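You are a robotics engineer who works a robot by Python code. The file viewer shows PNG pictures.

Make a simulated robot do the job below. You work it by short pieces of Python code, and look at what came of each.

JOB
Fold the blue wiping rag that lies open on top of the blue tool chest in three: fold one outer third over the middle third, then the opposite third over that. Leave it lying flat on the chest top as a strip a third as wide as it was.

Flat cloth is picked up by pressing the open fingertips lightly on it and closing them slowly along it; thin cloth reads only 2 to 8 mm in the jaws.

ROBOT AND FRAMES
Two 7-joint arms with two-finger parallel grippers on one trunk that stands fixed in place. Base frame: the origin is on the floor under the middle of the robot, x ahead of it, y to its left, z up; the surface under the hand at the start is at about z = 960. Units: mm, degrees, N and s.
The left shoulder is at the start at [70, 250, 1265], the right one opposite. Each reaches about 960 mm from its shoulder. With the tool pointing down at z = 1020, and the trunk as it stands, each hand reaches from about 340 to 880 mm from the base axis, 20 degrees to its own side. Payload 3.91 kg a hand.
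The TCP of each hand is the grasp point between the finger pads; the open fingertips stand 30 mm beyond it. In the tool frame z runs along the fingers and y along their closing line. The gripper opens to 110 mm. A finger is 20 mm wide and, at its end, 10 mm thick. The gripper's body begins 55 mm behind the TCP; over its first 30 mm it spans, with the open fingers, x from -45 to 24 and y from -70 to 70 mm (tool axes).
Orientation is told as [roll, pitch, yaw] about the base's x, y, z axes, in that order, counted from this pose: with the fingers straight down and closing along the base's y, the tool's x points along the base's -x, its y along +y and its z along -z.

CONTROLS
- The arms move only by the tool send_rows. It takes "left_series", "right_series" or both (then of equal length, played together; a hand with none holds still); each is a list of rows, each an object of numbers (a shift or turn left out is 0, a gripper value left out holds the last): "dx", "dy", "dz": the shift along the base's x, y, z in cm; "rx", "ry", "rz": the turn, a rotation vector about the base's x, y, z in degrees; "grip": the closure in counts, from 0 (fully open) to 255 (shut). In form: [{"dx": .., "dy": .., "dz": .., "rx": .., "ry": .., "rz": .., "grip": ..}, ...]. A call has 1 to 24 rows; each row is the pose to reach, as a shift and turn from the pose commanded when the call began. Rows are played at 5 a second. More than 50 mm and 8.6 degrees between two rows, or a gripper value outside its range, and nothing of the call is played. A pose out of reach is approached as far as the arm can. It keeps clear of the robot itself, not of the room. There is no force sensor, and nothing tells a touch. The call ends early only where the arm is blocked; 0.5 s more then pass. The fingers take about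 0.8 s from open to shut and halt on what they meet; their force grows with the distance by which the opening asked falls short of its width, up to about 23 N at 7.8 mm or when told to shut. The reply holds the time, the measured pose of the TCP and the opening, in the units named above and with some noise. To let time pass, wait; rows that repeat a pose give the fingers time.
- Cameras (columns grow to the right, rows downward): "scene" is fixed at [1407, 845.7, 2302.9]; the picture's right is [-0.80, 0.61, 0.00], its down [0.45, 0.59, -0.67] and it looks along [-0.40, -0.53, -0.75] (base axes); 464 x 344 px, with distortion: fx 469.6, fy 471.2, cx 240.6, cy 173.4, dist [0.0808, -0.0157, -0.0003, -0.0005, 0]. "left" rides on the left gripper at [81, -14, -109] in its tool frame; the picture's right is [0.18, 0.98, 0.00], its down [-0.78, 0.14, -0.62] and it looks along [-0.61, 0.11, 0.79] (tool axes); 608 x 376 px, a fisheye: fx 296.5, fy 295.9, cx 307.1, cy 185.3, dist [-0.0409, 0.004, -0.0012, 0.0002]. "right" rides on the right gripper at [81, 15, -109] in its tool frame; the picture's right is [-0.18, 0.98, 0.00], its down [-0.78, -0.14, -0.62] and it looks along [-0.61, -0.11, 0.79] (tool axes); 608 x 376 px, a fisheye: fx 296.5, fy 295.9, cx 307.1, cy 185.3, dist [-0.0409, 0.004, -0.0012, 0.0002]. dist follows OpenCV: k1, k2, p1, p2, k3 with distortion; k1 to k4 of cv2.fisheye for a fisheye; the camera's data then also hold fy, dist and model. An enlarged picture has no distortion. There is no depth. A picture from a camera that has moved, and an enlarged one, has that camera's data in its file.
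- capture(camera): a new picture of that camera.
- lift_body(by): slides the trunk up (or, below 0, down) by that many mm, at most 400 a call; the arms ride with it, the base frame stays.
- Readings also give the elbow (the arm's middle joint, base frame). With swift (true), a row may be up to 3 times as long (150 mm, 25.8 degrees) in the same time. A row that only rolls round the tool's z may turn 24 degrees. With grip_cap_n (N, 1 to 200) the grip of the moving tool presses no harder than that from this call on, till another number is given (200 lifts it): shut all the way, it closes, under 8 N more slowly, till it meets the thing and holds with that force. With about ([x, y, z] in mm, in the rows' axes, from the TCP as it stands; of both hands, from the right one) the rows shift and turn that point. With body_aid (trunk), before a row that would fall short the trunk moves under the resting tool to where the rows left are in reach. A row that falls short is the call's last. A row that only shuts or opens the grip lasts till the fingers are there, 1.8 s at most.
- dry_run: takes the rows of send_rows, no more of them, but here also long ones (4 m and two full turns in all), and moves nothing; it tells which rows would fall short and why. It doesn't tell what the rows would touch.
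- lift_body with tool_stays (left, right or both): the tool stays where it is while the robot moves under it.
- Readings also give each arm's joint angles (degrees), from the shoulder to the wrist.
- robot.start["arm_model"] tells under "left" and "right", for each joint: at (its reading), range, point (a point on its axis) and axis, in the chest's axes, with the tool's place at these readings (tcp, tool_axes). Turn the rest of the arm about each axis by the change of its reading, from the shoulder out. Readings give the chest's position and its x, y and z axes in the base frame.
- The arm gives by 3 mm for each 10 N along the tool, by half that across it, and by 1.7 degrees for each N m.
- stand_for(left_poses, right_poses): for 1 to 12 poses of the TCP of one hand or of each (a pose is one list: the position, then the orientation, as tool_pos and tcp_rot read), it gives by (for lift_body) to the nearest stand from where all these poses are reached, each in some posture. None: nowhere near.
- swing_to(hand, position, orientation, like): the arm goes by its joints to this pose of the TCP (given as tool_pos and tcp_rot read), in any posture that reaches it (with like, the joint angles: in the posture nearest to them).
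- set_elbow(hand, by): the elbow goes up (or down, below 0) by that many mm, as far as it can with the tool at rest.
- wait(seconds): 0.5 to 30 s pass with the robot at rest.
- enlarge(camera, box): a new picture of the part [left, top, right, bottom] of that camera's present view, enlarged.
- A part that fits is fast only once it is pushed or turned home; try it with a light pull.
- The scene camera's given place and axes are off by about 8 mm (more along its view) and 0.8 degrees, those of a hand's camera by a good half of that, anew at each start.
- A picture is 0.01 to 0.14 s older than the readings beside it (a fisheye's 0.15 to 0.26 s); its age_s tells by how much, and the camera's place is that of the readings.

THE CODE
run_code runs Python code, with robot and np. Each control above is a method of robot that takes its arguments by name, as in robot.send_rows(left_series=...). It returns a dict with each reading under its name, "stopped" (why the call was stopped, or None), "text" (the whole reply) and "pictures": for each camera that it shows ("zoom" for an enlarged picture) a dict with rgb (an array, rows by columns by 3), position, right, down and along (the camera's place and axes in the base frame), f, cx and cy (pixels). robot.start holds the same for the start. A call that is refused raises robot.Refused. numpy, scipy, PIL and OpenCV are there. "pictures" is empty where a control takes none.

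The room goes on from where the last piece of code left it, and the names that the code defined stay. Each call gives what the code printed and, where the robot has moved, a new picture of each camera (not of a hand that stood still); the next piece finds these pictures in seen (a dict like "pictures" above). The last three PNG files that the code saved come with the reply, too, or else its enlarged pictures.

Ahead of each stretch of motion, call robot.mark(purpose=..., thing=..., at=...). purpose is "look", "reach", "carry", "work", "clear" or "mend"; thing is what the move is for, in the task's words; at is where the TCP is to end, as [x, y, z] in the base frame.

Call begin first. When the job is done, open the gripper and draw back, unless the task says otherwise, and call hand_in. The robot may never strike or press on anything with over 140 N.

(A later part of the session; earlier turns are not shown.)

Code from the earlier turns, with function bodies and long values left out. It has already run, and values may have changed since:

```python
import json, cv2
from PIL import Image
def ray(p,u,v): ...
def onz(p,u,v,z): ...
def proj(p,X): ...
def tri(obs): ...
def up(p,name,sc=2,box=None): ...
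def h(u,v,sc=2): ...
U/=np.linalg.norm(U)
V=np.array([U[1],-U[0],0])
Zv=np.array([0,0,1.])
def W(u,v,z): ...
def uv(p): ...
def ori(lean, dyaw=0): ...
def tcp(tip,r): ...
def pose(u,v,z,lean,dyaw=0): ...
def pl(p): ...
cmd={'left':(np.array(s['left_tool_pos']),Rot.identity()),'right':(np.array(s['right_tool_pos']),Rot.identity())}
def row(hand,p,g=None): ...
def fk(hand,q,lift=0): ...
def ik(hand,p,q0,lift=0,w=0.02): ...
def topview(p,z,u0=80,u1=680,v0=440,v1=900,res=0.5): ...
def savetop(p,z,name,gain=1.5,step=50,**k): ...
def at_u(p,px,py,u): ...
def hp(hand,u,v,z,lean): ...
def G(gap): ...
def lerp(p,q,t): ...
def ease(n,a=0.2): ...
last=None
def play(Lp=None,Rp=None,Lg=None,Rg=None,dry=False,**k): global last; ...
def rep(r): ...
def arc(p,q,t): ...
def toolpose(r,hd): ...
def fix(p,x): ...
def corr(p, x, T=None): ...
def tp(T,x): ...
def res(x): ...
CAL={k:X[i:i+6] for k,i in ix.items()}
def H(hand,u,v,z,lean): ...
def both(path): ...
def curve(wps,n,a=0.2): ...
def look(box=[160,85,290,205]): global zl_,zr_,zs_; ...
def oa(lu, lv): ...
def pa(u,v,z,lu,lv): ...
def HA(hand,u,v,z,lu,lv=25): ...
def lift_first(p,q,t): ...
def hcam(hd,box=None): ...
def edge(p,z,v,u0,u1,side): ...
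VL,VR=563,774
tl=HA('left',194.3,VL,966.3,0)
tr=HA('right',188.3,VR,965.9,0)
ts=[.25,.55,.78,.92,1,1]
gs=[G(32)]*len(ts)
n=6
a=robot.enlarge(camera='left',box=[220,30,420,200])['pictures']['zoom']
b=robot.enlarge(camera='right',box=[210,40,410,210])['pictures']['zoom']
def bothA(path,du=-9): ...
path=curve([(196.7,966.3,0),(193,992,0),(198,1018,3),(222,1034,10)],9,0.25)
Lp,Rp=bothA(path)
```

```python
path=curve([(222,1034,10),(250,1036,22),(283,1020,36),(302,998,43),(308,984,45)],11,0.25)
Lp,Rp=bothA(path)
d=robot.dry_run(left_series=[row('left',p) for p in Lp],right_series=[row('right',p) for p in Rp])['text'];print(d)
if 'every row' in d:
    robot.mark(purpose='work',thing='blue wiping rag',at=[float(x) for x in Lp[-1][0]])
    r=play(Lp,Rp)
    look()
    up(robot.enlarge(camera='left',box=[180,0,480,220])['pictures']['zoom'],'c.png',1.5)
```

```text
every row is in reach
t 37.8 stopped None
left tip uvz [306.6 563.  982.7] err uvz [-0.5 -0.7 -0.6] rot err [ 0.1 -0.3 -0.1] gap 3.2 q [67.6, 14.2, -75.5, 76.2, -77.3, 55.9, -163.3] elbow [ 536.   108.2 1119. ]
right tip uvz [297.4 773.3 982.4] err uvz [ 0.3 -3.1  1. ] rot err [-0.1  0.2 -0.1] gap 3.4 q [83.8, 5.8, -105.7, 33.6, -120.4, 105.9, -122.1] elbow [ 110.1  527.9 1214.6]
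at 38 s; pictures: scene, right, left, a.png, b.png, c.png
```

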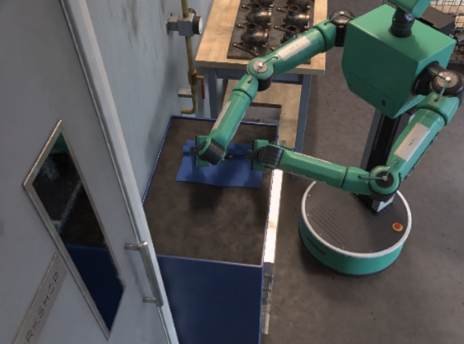

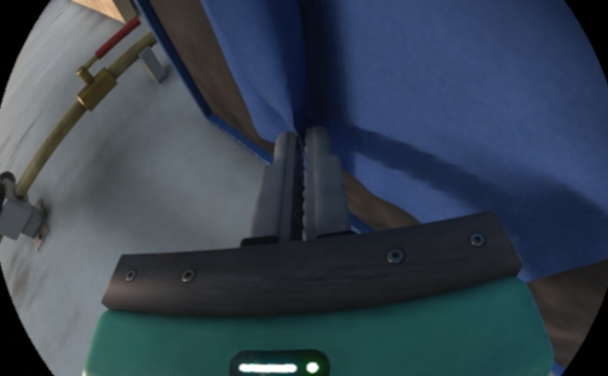

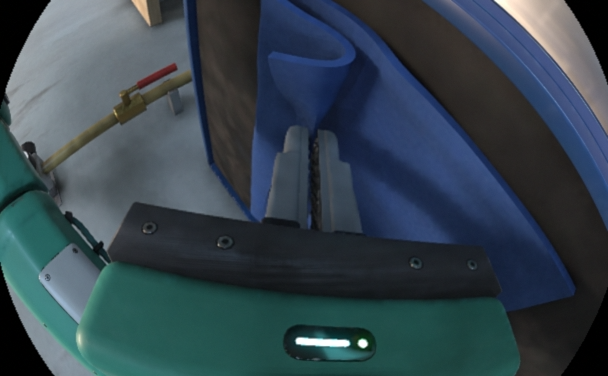

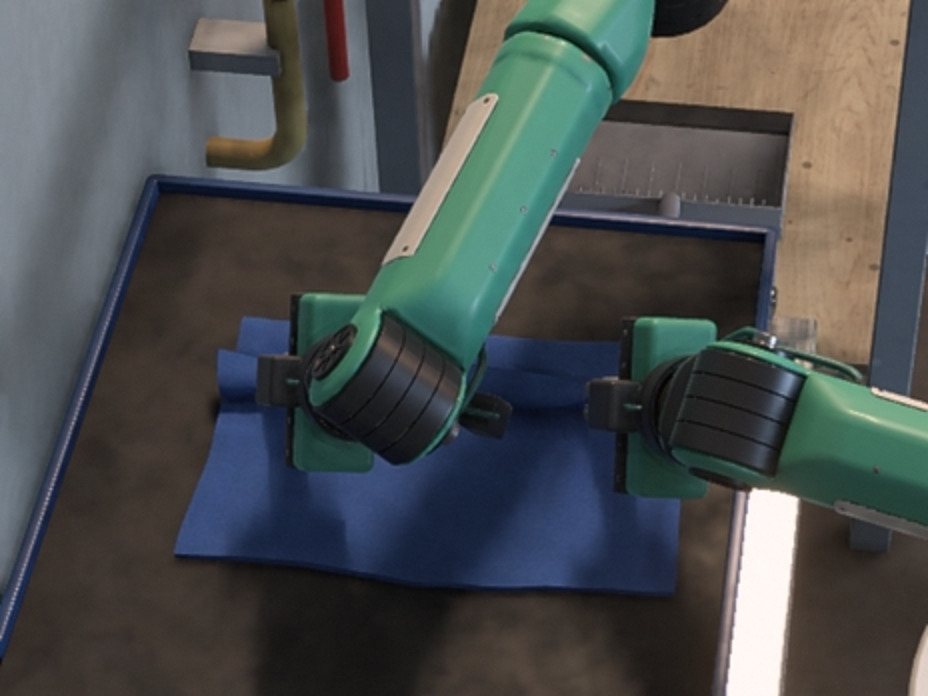

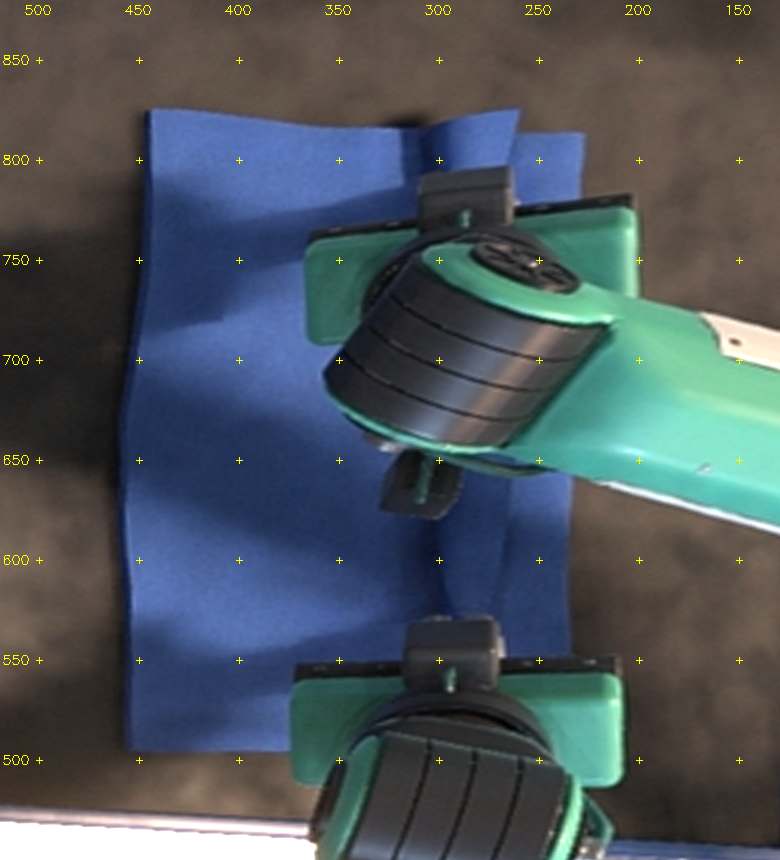

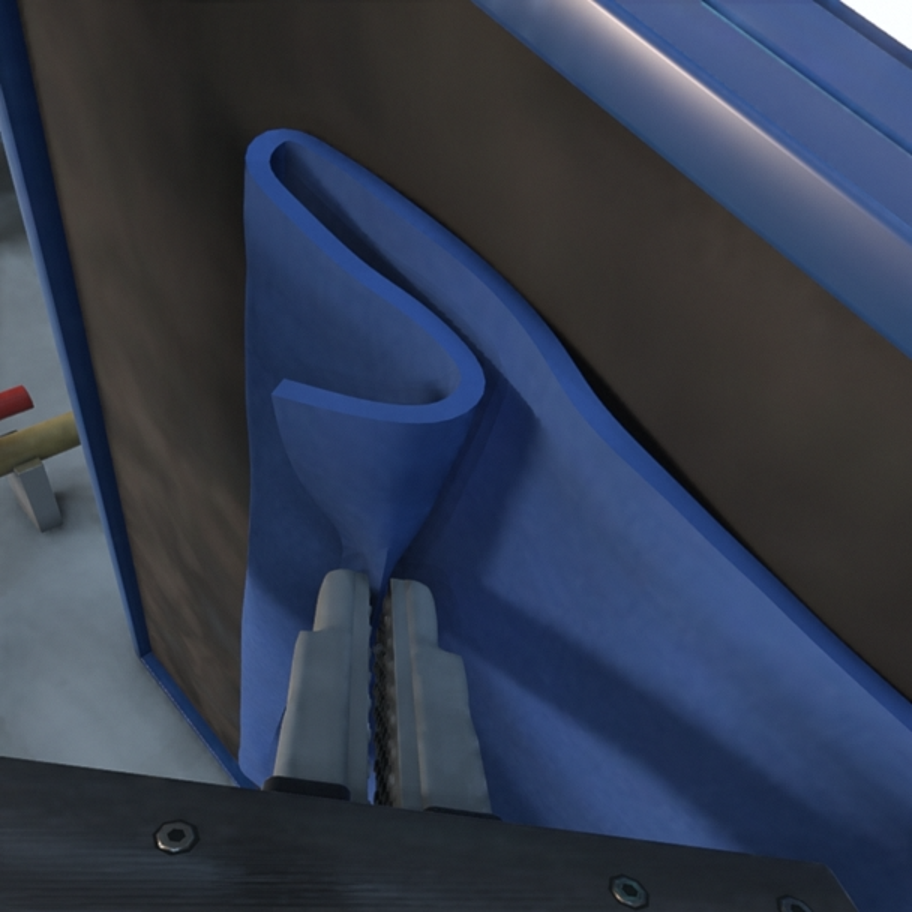

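```python
def sideview(p,v,name,u0=200,u1=400,z0=950,z1=1040,res=0.2,gain=1.8):
    us=np.arange(u0,u1,res);zs=np.arange(z1,z0,-res);uu,zz=np.meshgrid(us,zs)
    X=uu[...,None]*U+v*V+zz[...,None]*Zv
    px=proj(p,X.reshape(-1,3)).reshape(uu.shape+(2,)).astype(np.float32)
    im=np.clip(cv2.remap(p['rgb'],px[...,0],px[...,1],cv2.INTER_CUBIC).astype(float)*gain,0,255).astype(np.uint8).copy()
    for u in range(u0,u1,20):
        c=int((u-u0)/res); cv2.putText(im,str(u),(c-15,14),0,.45,(255,255,0),1)
        for z in range(z0,z1,10):
            r=int((z1-z)/res); cv2.drawMarker(im,(c,r),(255,255,0),cv2.MARKER_CROSS,5,1)
            if u==u0: cv2.putText(im,str(z),(2,r+4),0,.45,(255,255,0),1)
    Image.fromarray(im).save(name)
a=hcam('left',[180,0,480,220]); sideview(a,499,'a.png')
b=hcam('right',[150,0,450,220]); up(b,'b.png',1.5)
up(robot.enlarge(camera='scene',box=[175,135,255,185])['pictures']['zoom'],'c.png',2)
```

```text
at 38 s; pictures: a.png, b.png, c.png
```

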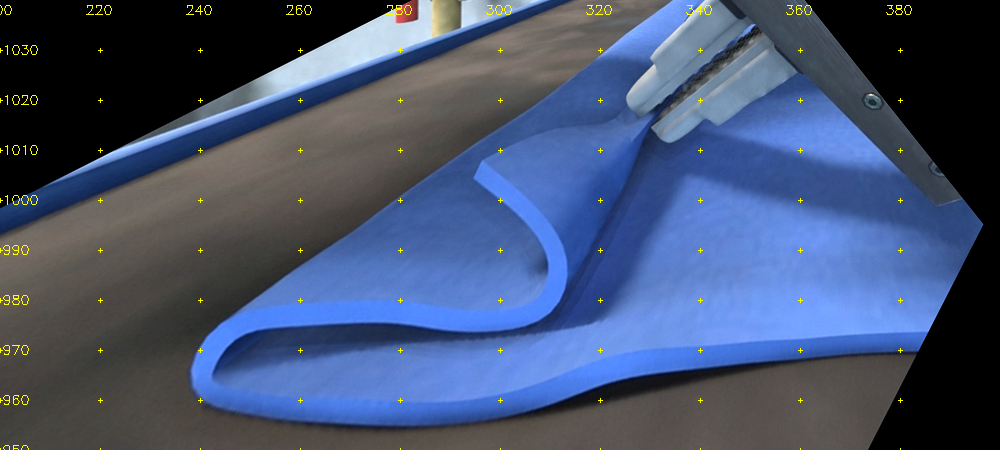

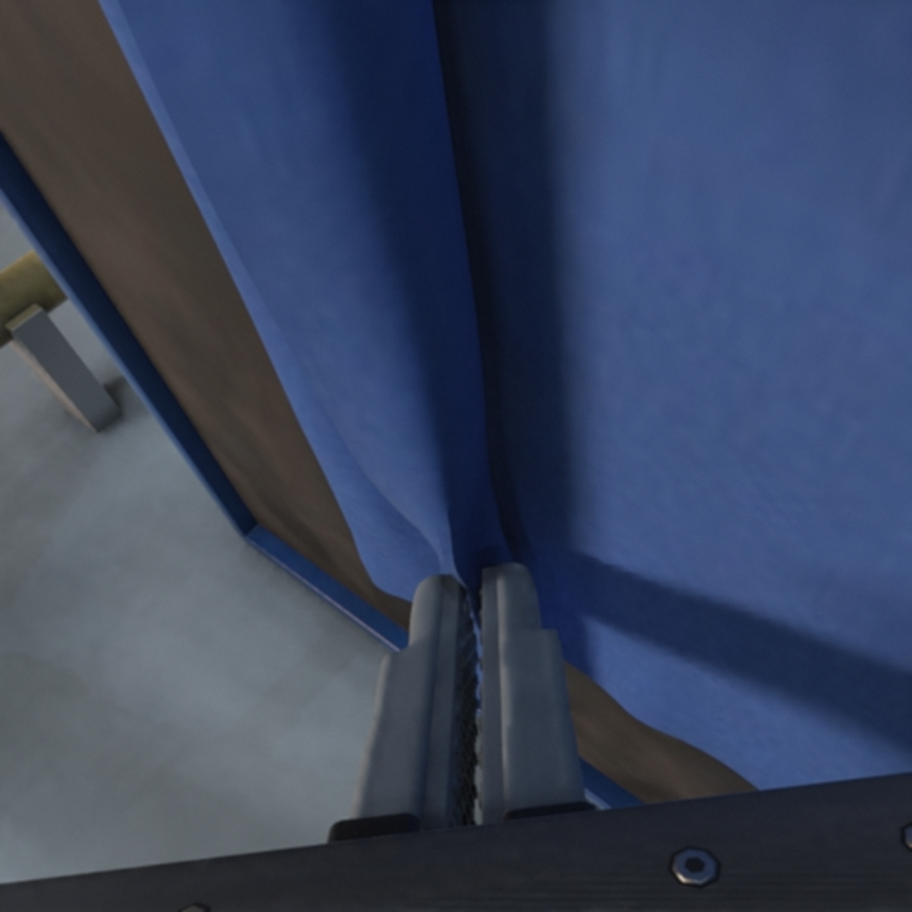

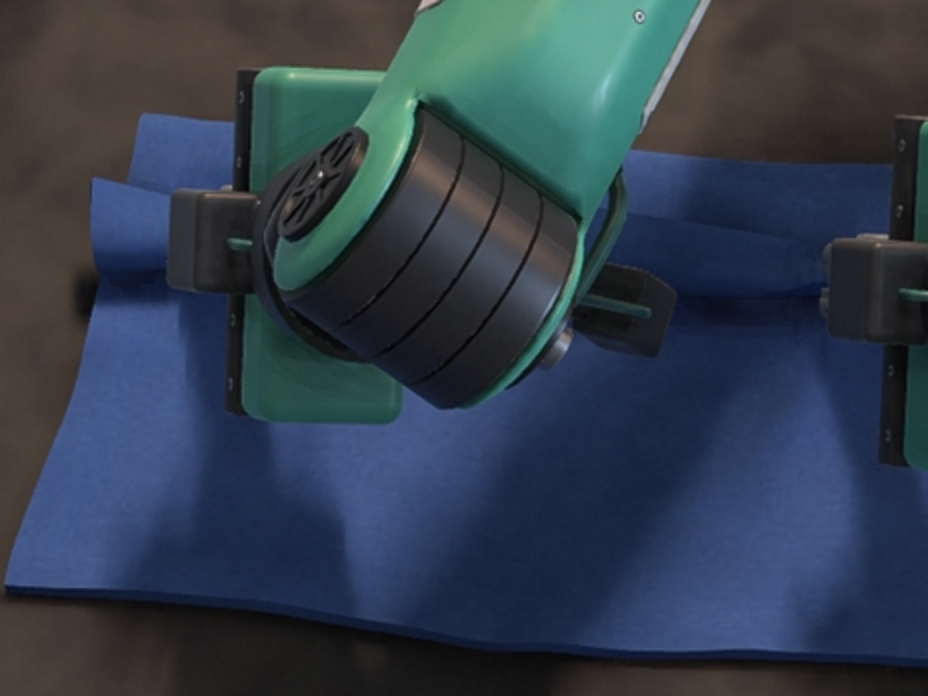

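```python
path=[(308.5,985,45),(311,988,44.5)]+curve([(311,988,44.5),(335,1008,35),(380,1020,16),(420,1012,3),(431,1000,0)],11,0.2)
gs=[G(14),G(24),G(30)]+[G(32)]*10
Lp,Rp=bothA(path)
d=robot.dry_run(left_series=[row('left',p) for p in Lp],right_series=[row('right',p) for p in Rp])['text'];print(d)
if 'every row' in d:
    robot.mark(purpose='reach',thing='blue wiping rag, opposite third',at=[float(x) for x in Lp[-1][0]])
    r=play(Lp,Rp,gs,gs)
    look()
    a=hcam('left',[40,0,420,230]); up(a,'c.png',1.6)
```

```text
every row is in reach
t 41.6 stopped None
left tip uvz [ 429.4  562.1 1001.2] err uvz [-0.5 -1.7  1.7] rot err [-0.2 -0.1  0.1] gap 31.5 q [84.9, 15.6, -91.5, 80.9, -105.7, 63.6, -153.0] elbow [ 555.2  119.2 1226.3]
right tip uvz [421.2 774.3 999.5] err uvz [ 1.  -2.1  2.1] rot err [-0.1  0.1  0.1] gap 31.6 q [85.4, 13.0, -91.1, 45.6, -116.3, 79.2, -102.2] elbow [  68.6  561.1 1231.5]
at 42 s; pictures: scene, right, left, a.png, b.png, c.png
```

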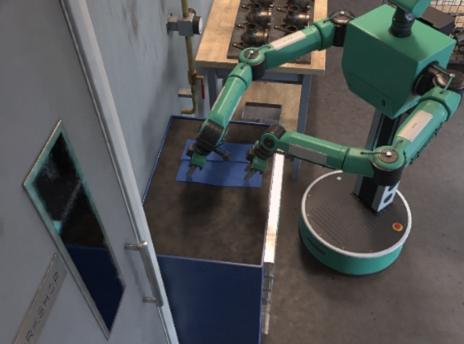

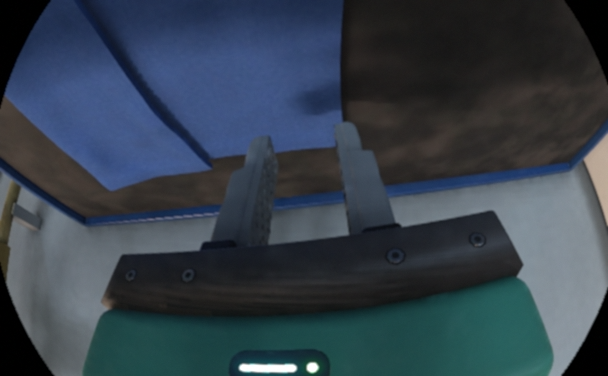

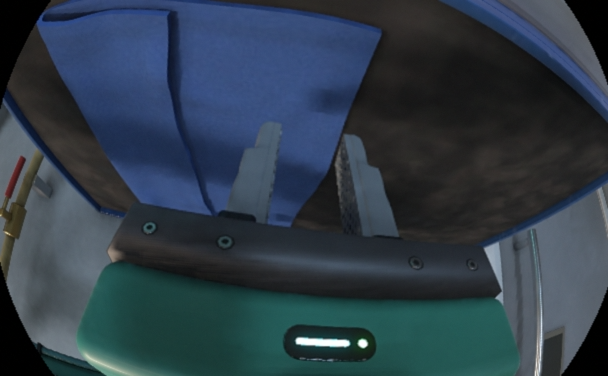

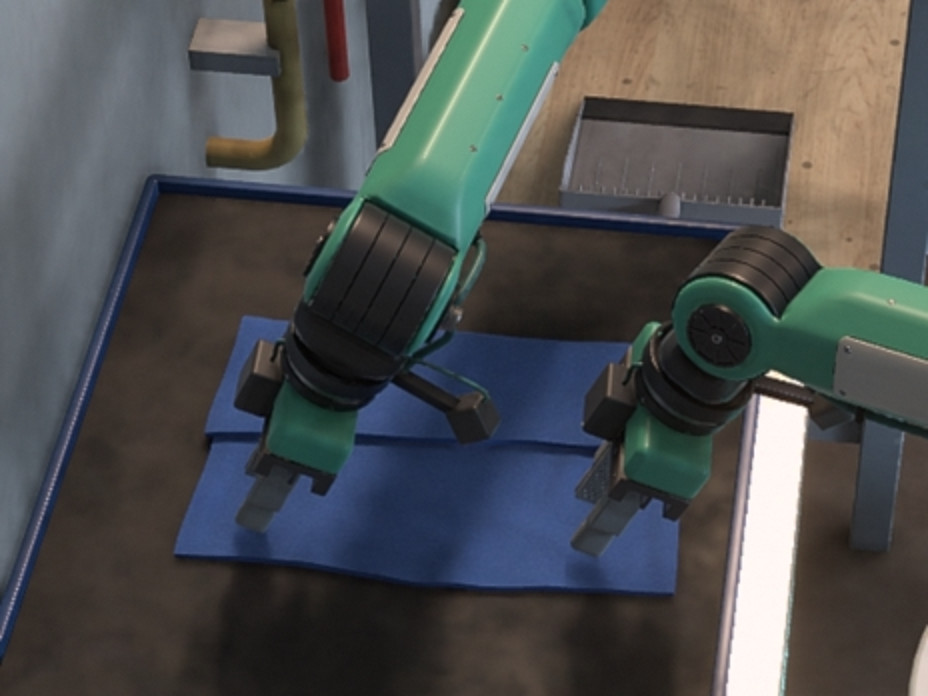

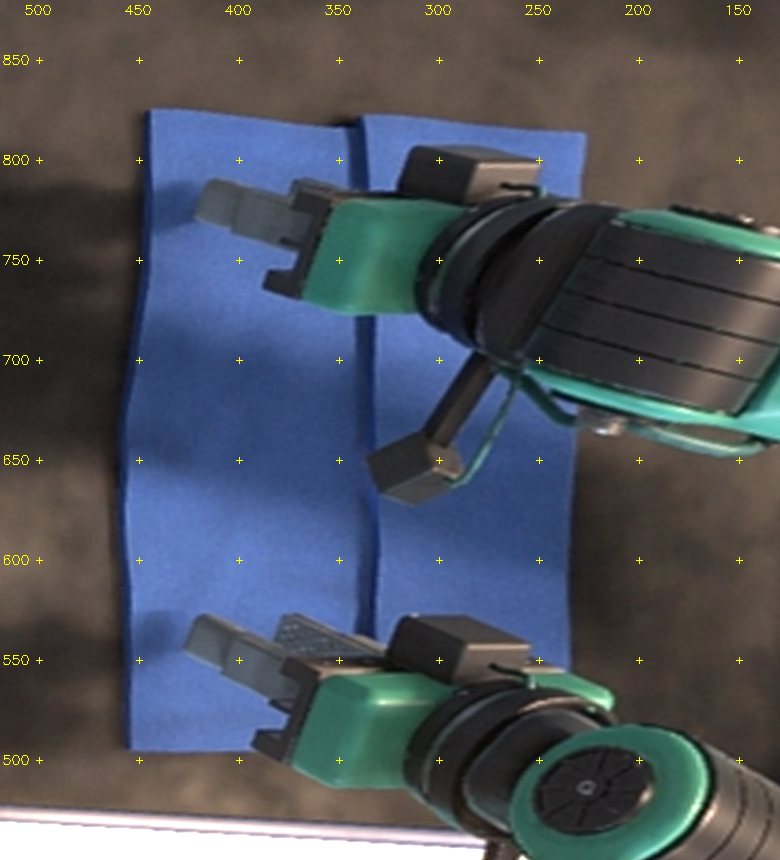

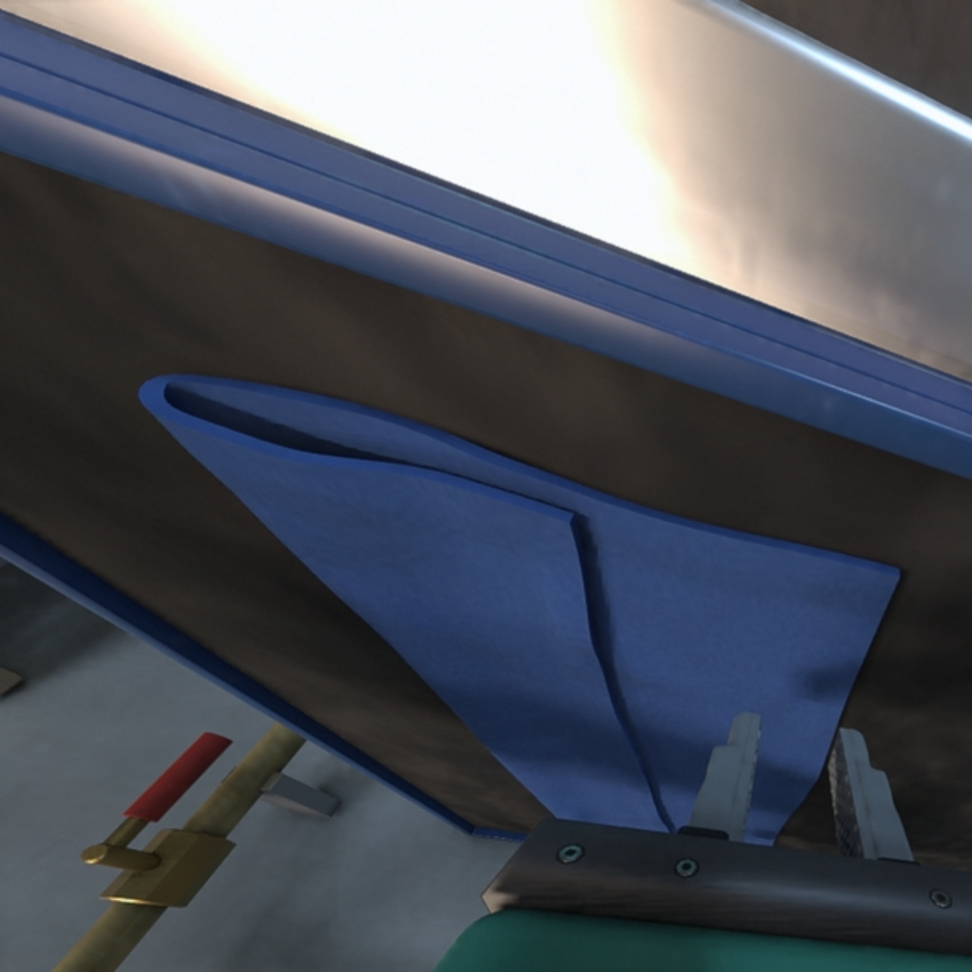

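```python
a2=hcam('left'); b2=hcam('right')
a3=hcam('left',[230,0,430,200]); b3=hcam('right',[230,0,430,200])
print([edge(a3,966,v,430,480,1) for v in (510,530,545,555,565)],[edge(b3,966,v,420,470,1) for v in (740,755,765,775,785)])
savetop(a,971,'a.png',u0=220,u1=480,v0=480,v1=700,res=0.3,step=20,gain=1.8)
b=hcam('right',[20,0,400,230]); savetop(b,971,'b.png',u0=220,u1=480,v0=640,v1=860,res=0.3,step=20,gain=1.8)
sideview(a,500,'c.png',u0=220,u1=470,res=0.25)
```

```text
[np.float64(452.5), np.float64(452.5), np.float64(452.5), np.float64(452.25), np.float64(452.25)] [np.float64(445.5), np.float64(444.0), np.float64(443.25), np.float64(442.75), np.float64(442.5)]
at 42 s; pictures: a.png, b.png, c.png
```

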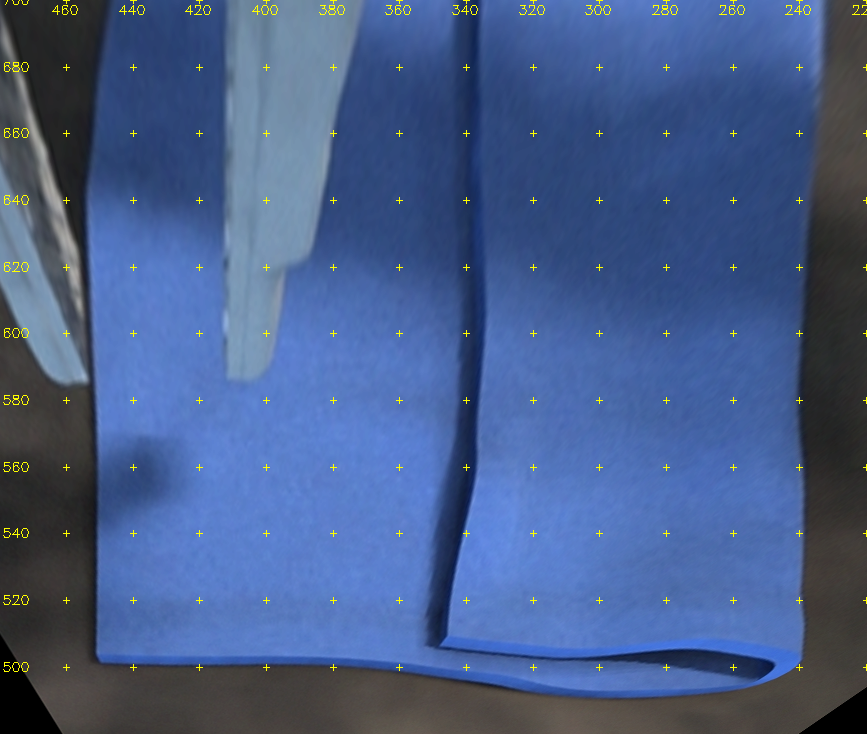

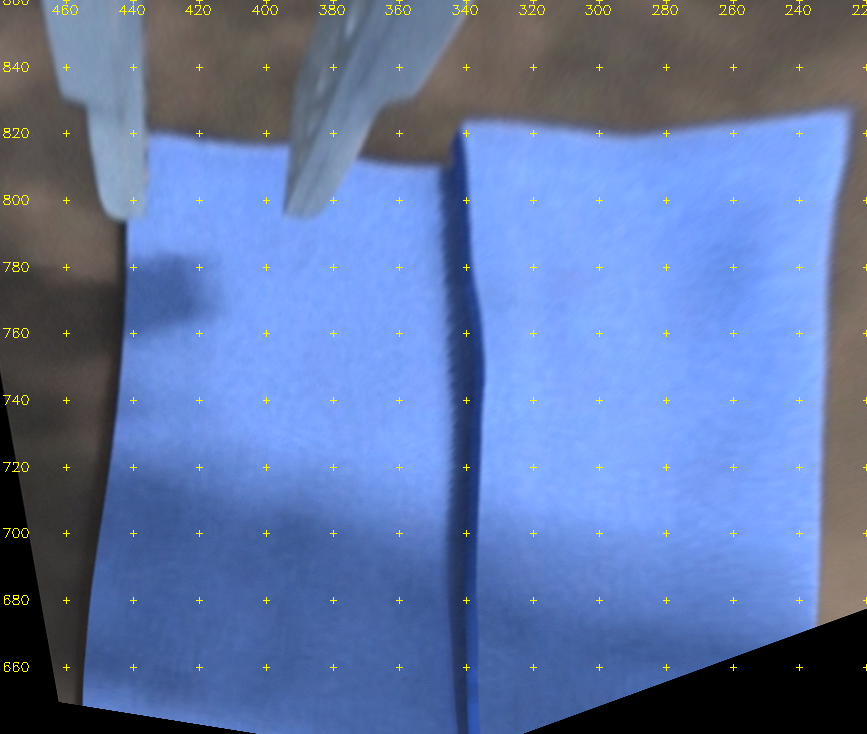

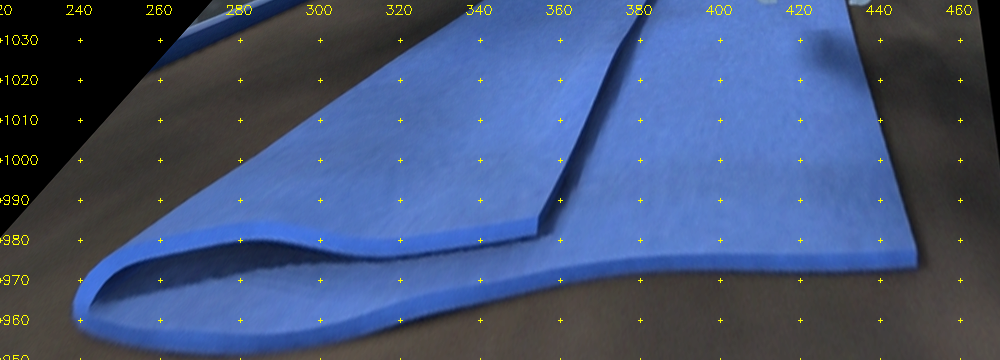

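```python
tl=HA('left',432.8,VL,966.3,0); tr=HA('right',423.7,VR,965.9,0)
ts=[.25,.55,.78,.92,1,1]
Lp=[lerp(cmd['left'],tl,t) for t in ts];Rp=[lerp(cmd['right'],tr,t) for t in ts]; gs=[G(32)]*len(ts)
n=6
for i in range(n):
    g=32-(32-8)*(i+1)/n
    Lp.append(HA('left',432.8-1.0*(i+1),VL,966.3,0));Rp.append(HA('right',423.7-1.0*(i+1),VR,965.9,0));gs.append(G(g))
Lp.append(Lp[-1]);Rp.append(Rp[-1]);gs.append(255)
# test the whole second fold first
path2=curve([(426.8,966.3,0),(419,995,-2),(395,1024,-8),(352,1040,-20),(312,1029,-35),(291,1008,-43),(284,995,-45)],17,0.18)
L2=[HA('left',u,VL,z,l) for u,z,l in path2]
R2=[HA('right',u-9.1+11*(426.8-u)/143,VR,z,l) for u,z,l in path2]
d=robot.dry_run(left_series=[row('left',p) for p in [Lp[-1]]+L2],right_series=[row('right',p) for p in [Rp[-1]]+R2])['text'];print(d)
robot.mark(purpose='reach',thing='blue wiping rag, opposite third',at=[float(x) for x in Lp[-1][0]])
r=play(Lp,Rp,gs,gs)
a=robot.enlarge(camera='left',box=[220,30,420,200])['pictures']['zoom']
b=robot.enlarge(camera='right',box=[210,40,410,210])['pictures']['zoom']
c=robot.enlarge(camera='scene',box=[165,125,275,205])['pictures']['zoom']
```

```text
every row is in reach
t 50.1 stopped None
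left tip uvz [427.5 561.9 967.8] err uvz [ 1.7 -1.8  2.1] rot err [-0.2  0.   0.3] gap 3.6 q [82.4, 15.0, -92.9, 80.0, -107.9, 61.1, -152.4] elbow [ 550.   121.3 1211.3]
right tip uvz [417.2 773.2 967.4] err uvz [ 1.2 -3.3  4. ] rot err [ 0.  -0.3  0.2] gap 6.9 q [83.2, 13.3, -91.9, 45.9, -117.2, 76.6, -101.1] elbow [  62.9  556.5 1215.1]
at 50 s; pictures: scene, right, left, 085_zoom.png, 086_zoom.png, 087_zoom.png
```

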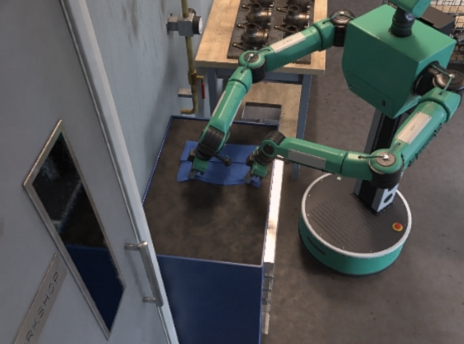

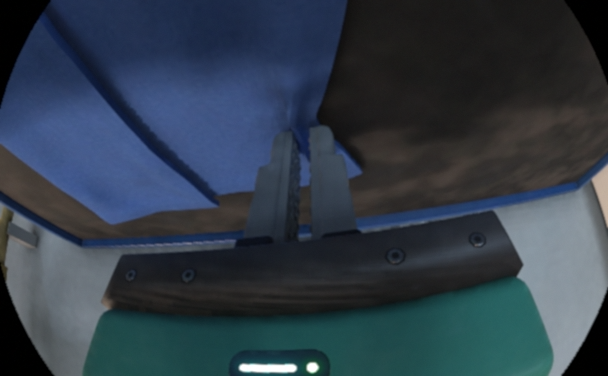

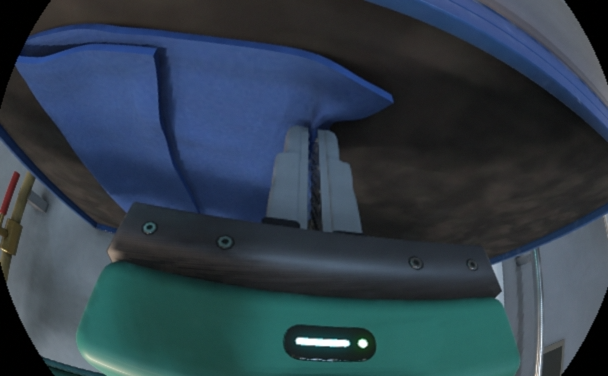

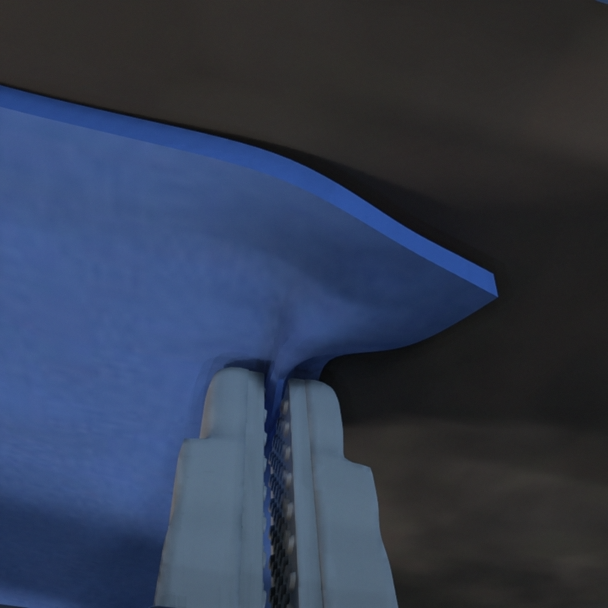

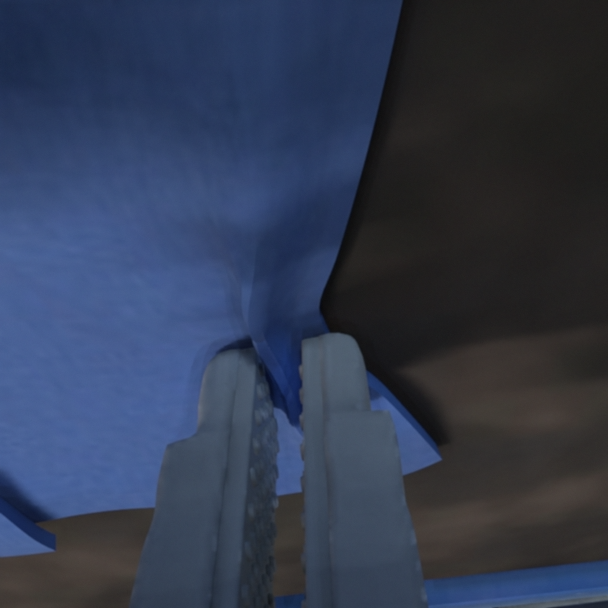

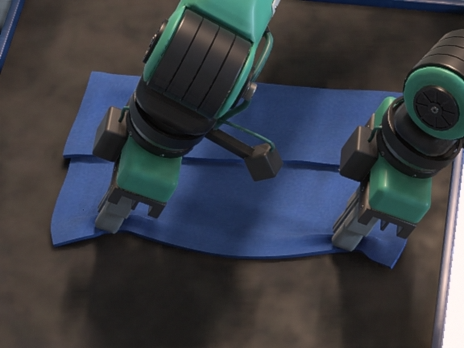

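```python
look()
a=hcam('left',[0,0,400,230]); savetop(a,971,'a.png',u0=220,u1=480,v0=480,v1=700,res=0.3,step=20,gain=1.8)
b=hcam('right',[0,0,400,240]); savetop(b,971,'c.png',u0=220,u1=480,v0=640,v1=860,res=0.3,step=20,gain=1.8)
```

```text
at 50 s; pictures: b.png, a.png, c.png
```

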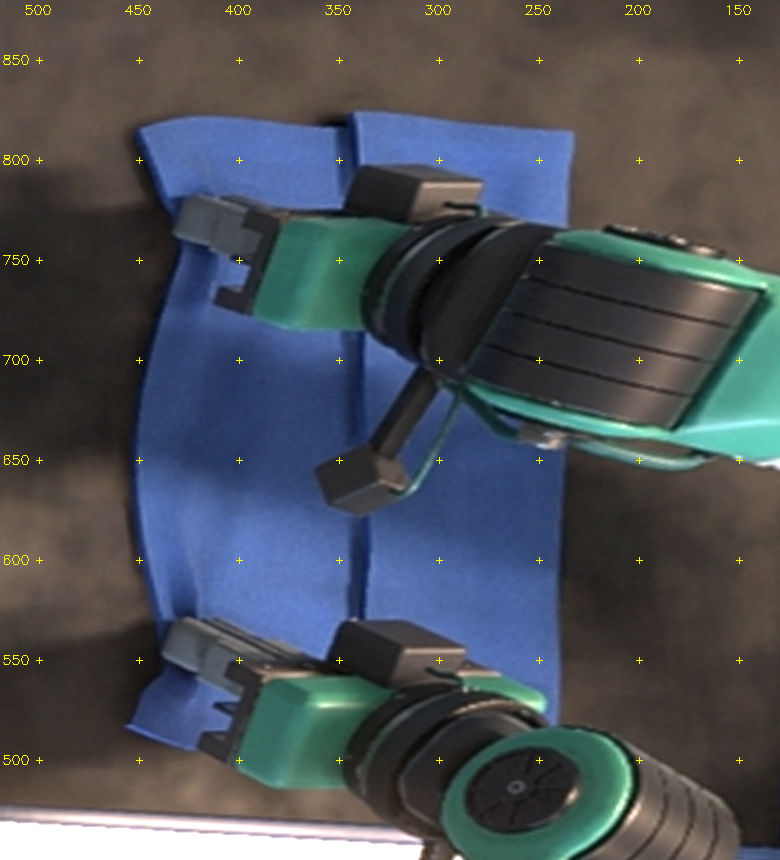

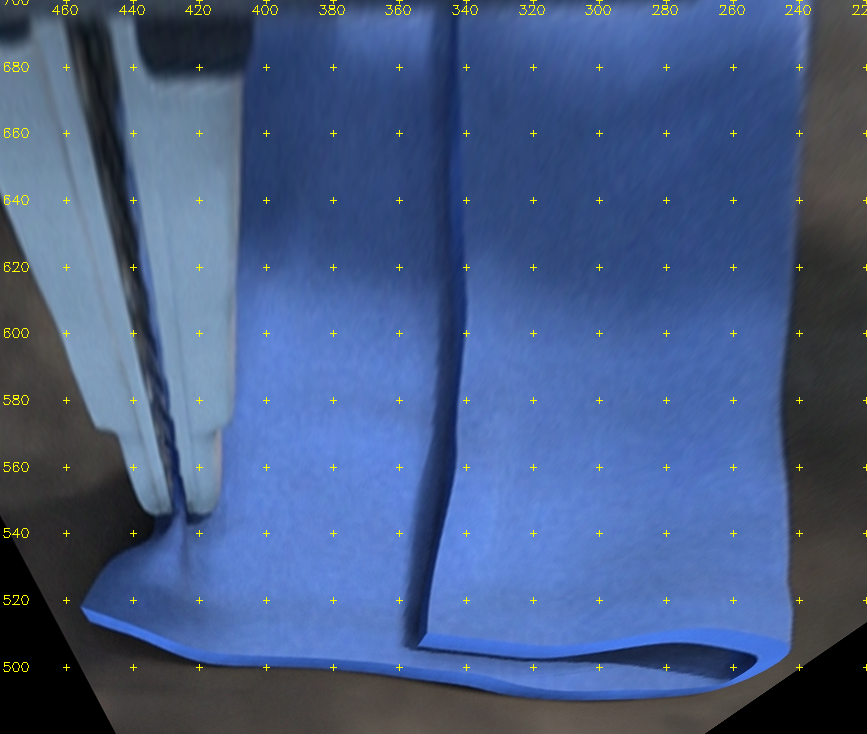

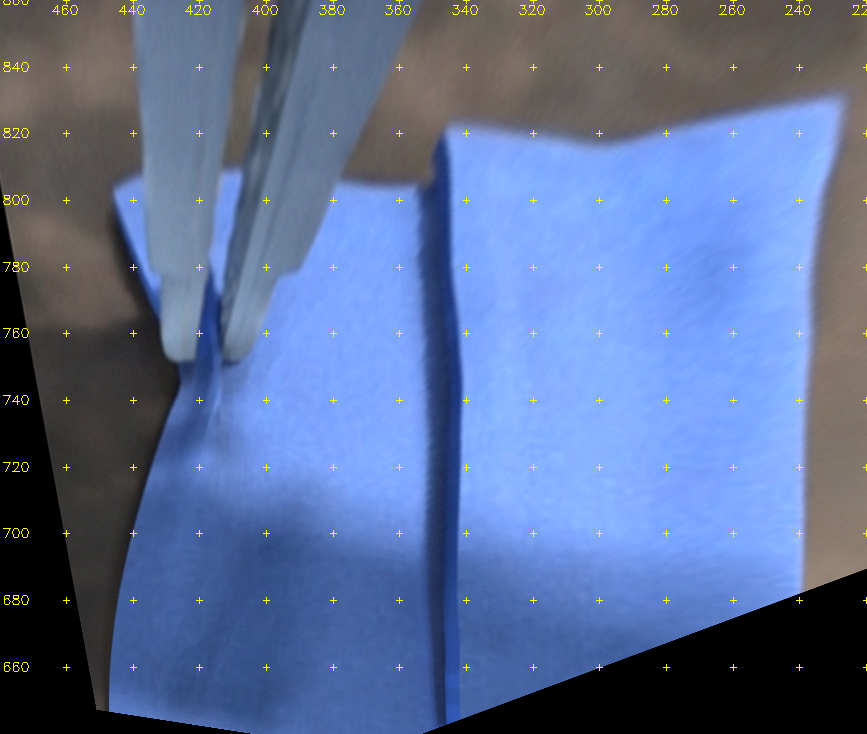

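```python
pL=curve([(426.8,966.3,0),(420,992,-2),(399,1020,-8),(357,1036,-20),(319,1026,-35),(298,1008,-43),(290,995,-45)],17,0.18)
L2=[HA('left',u,VL,z,l) for u,z,l in pL]
R2=[HA('right',u-9.1+11*(426.8-u)/137,VR,z-4*np.sin(np.pi*(426.8-u)/137),l) for u,z,l in pL]
d=robot.dry_run(left_series=[row('left',p) for p in L2],right_series=[row('right',p) for p in R2])['text'];print(d)
if 'every row' in d:
    robot.mark(purpose='work',thing='blue wiping rag, opposite third',at=[float(x) for x in L2[-1][0]])
    r=play(L2,R2)
    look()
    a=hcam('left',[160,0,460,220]); sideview(a,501,'c.png')
```

```text
every row is in reach
t 54.6 stopped None
left tip uvz [290.1 563.5 993.8] err uvz [ 1.1 -0.1 -0.5] rot err [0.2 0.1 0.1] gap 3.4 q [92.7, -12.4, -111.5, 84.3, -131.0, 90.7, -127.8] elbow [ 411.6  244.1 1272.7]
right tip uvz [289.9 774.9 993.9] err uvz [-0.3 -1.4  1.6] rot err [0.2 0.1 0.1] gap 3.5 q [70.3, 53.6, -80.6, 93.7, -131.4, 40.5, -73.3] elbow [-215.3  602.4 1182.2]
at 55 s; pictures: scene, right, left, a.png, b.png, c.png
```

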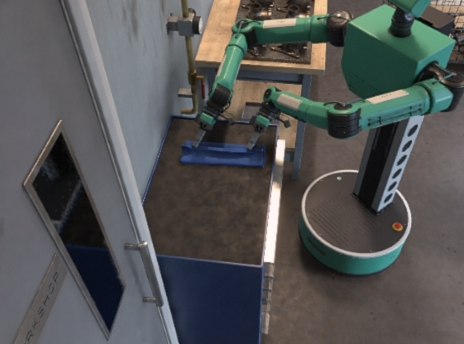

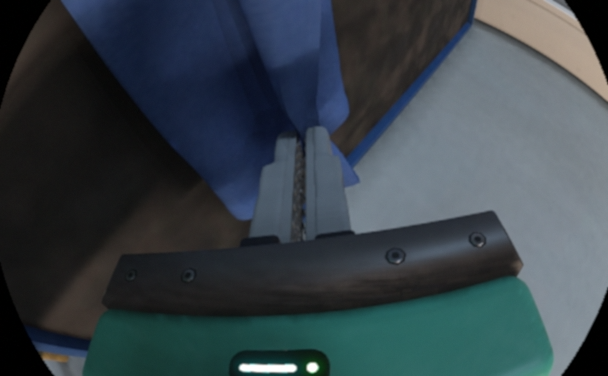

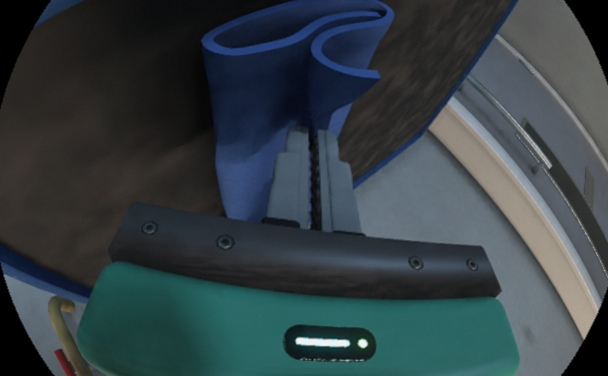

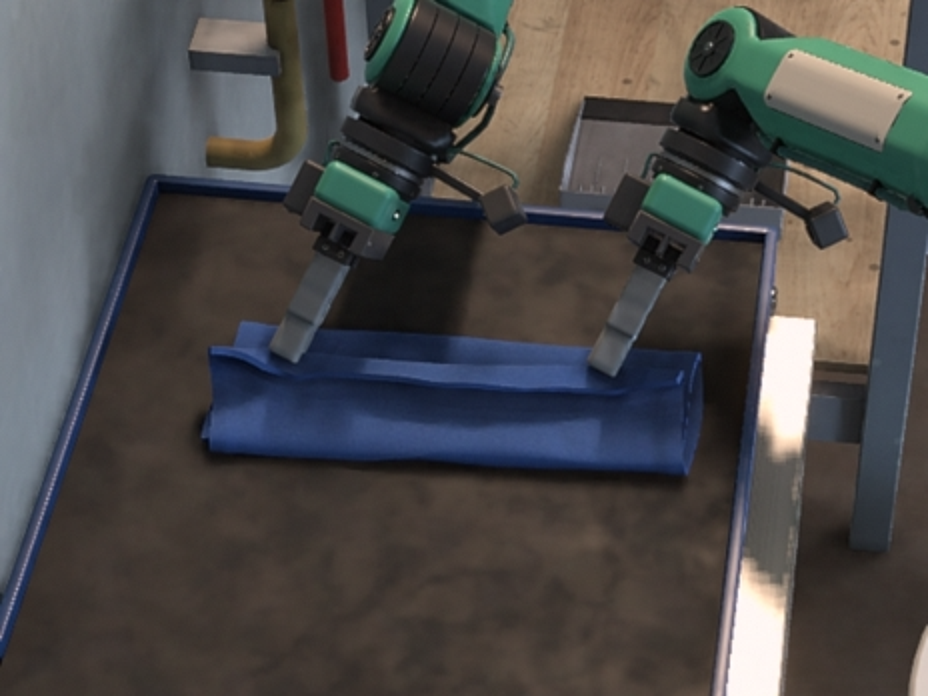

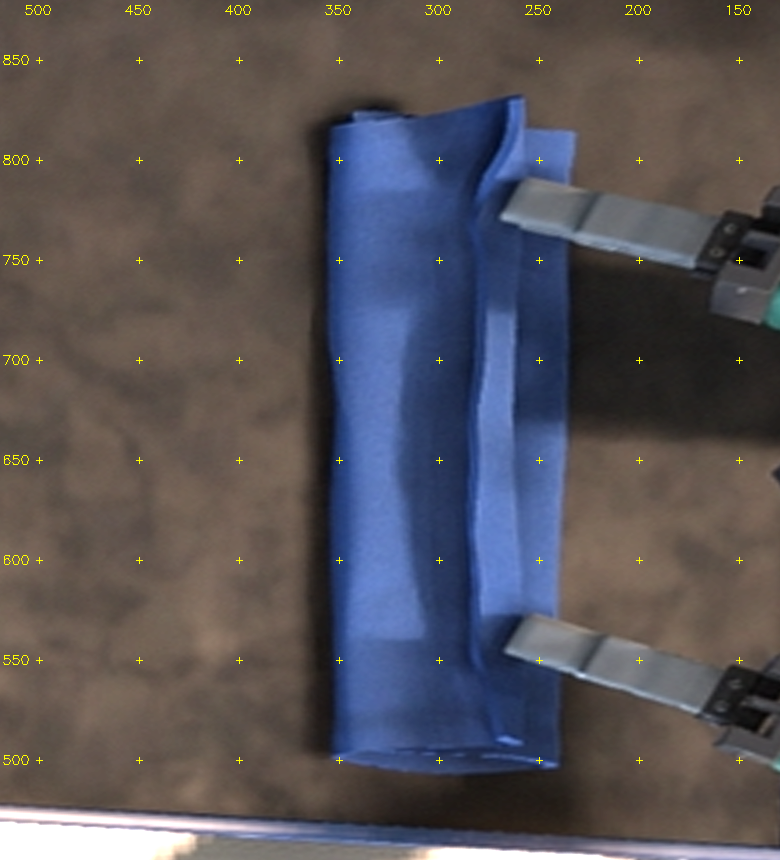

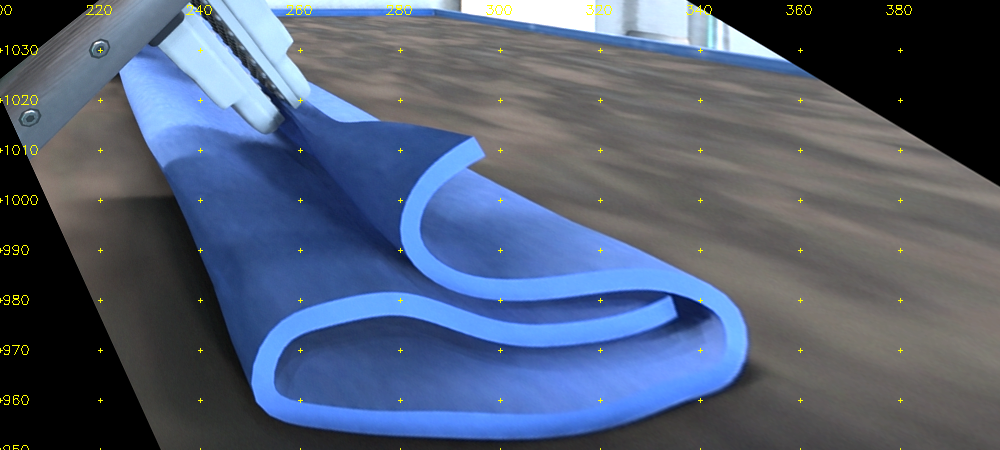

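```python
w=[(287,999,-44.5,0),(264,1020,-37,0),(245,1060,-22,-8),(240,1115,-8,-25)]
path=[(289.5,996,-45,0),(287,999,-44.5,0)]+curve(w,11,0.22)
gs=[G(14),G(24),G(30),G(34),G(42),G(54),G(68),G(82),G(96),G(106),0,0,0]
Lp=[HA('left',u,VL+dv,z,l) for u,z,l,dv in path]; Rp=[HA('right',u+1.9,VR+dv,z,l) for u,z,l,dv in path]
d=robot.dry_run(left_series=[row('left',p) for p in Lp],right_series=[row('right',p) for p in Rp])['text'];print(d)
if 'every row' in d:
    robot.mark(purpose='clear',thing='blue wiping rag',at=[float(x) for x in Lp[-1][0]])
    r=play(Lp,Rp,gs,gs)
    look([165,115,280,195])
    a=hcam('left',[200,0,500,200]); up(a,'c.png',1.5)
```

```text
every row is in reach
t 58.2 stopped None
left tip uvz [ 239.6  538.3 1116.4] err uvz [ 0.6 -0.3  2. ] rot err [-0.   0.1  0.1] gap 109.4 q [93.0, 0.6, -86.2, 93.8, -111.3, 84.0, -129.5] elbow [ 488.5  196.7 1290.8]
right tip uvz [ 241.7  748.2 1114.9] err uvz [ 1.5 -3.3  2.5] rot err [ 0.1 -0.2 -0.3] gap 109.8 q [91.2, 46.6, -85.0, 93.0, -113.9, 87.1, -90.4] elbow [-152.9  619.  1278.6]
at 58 s; pictures: scene, right, left, a.png, b.png, c.png
```

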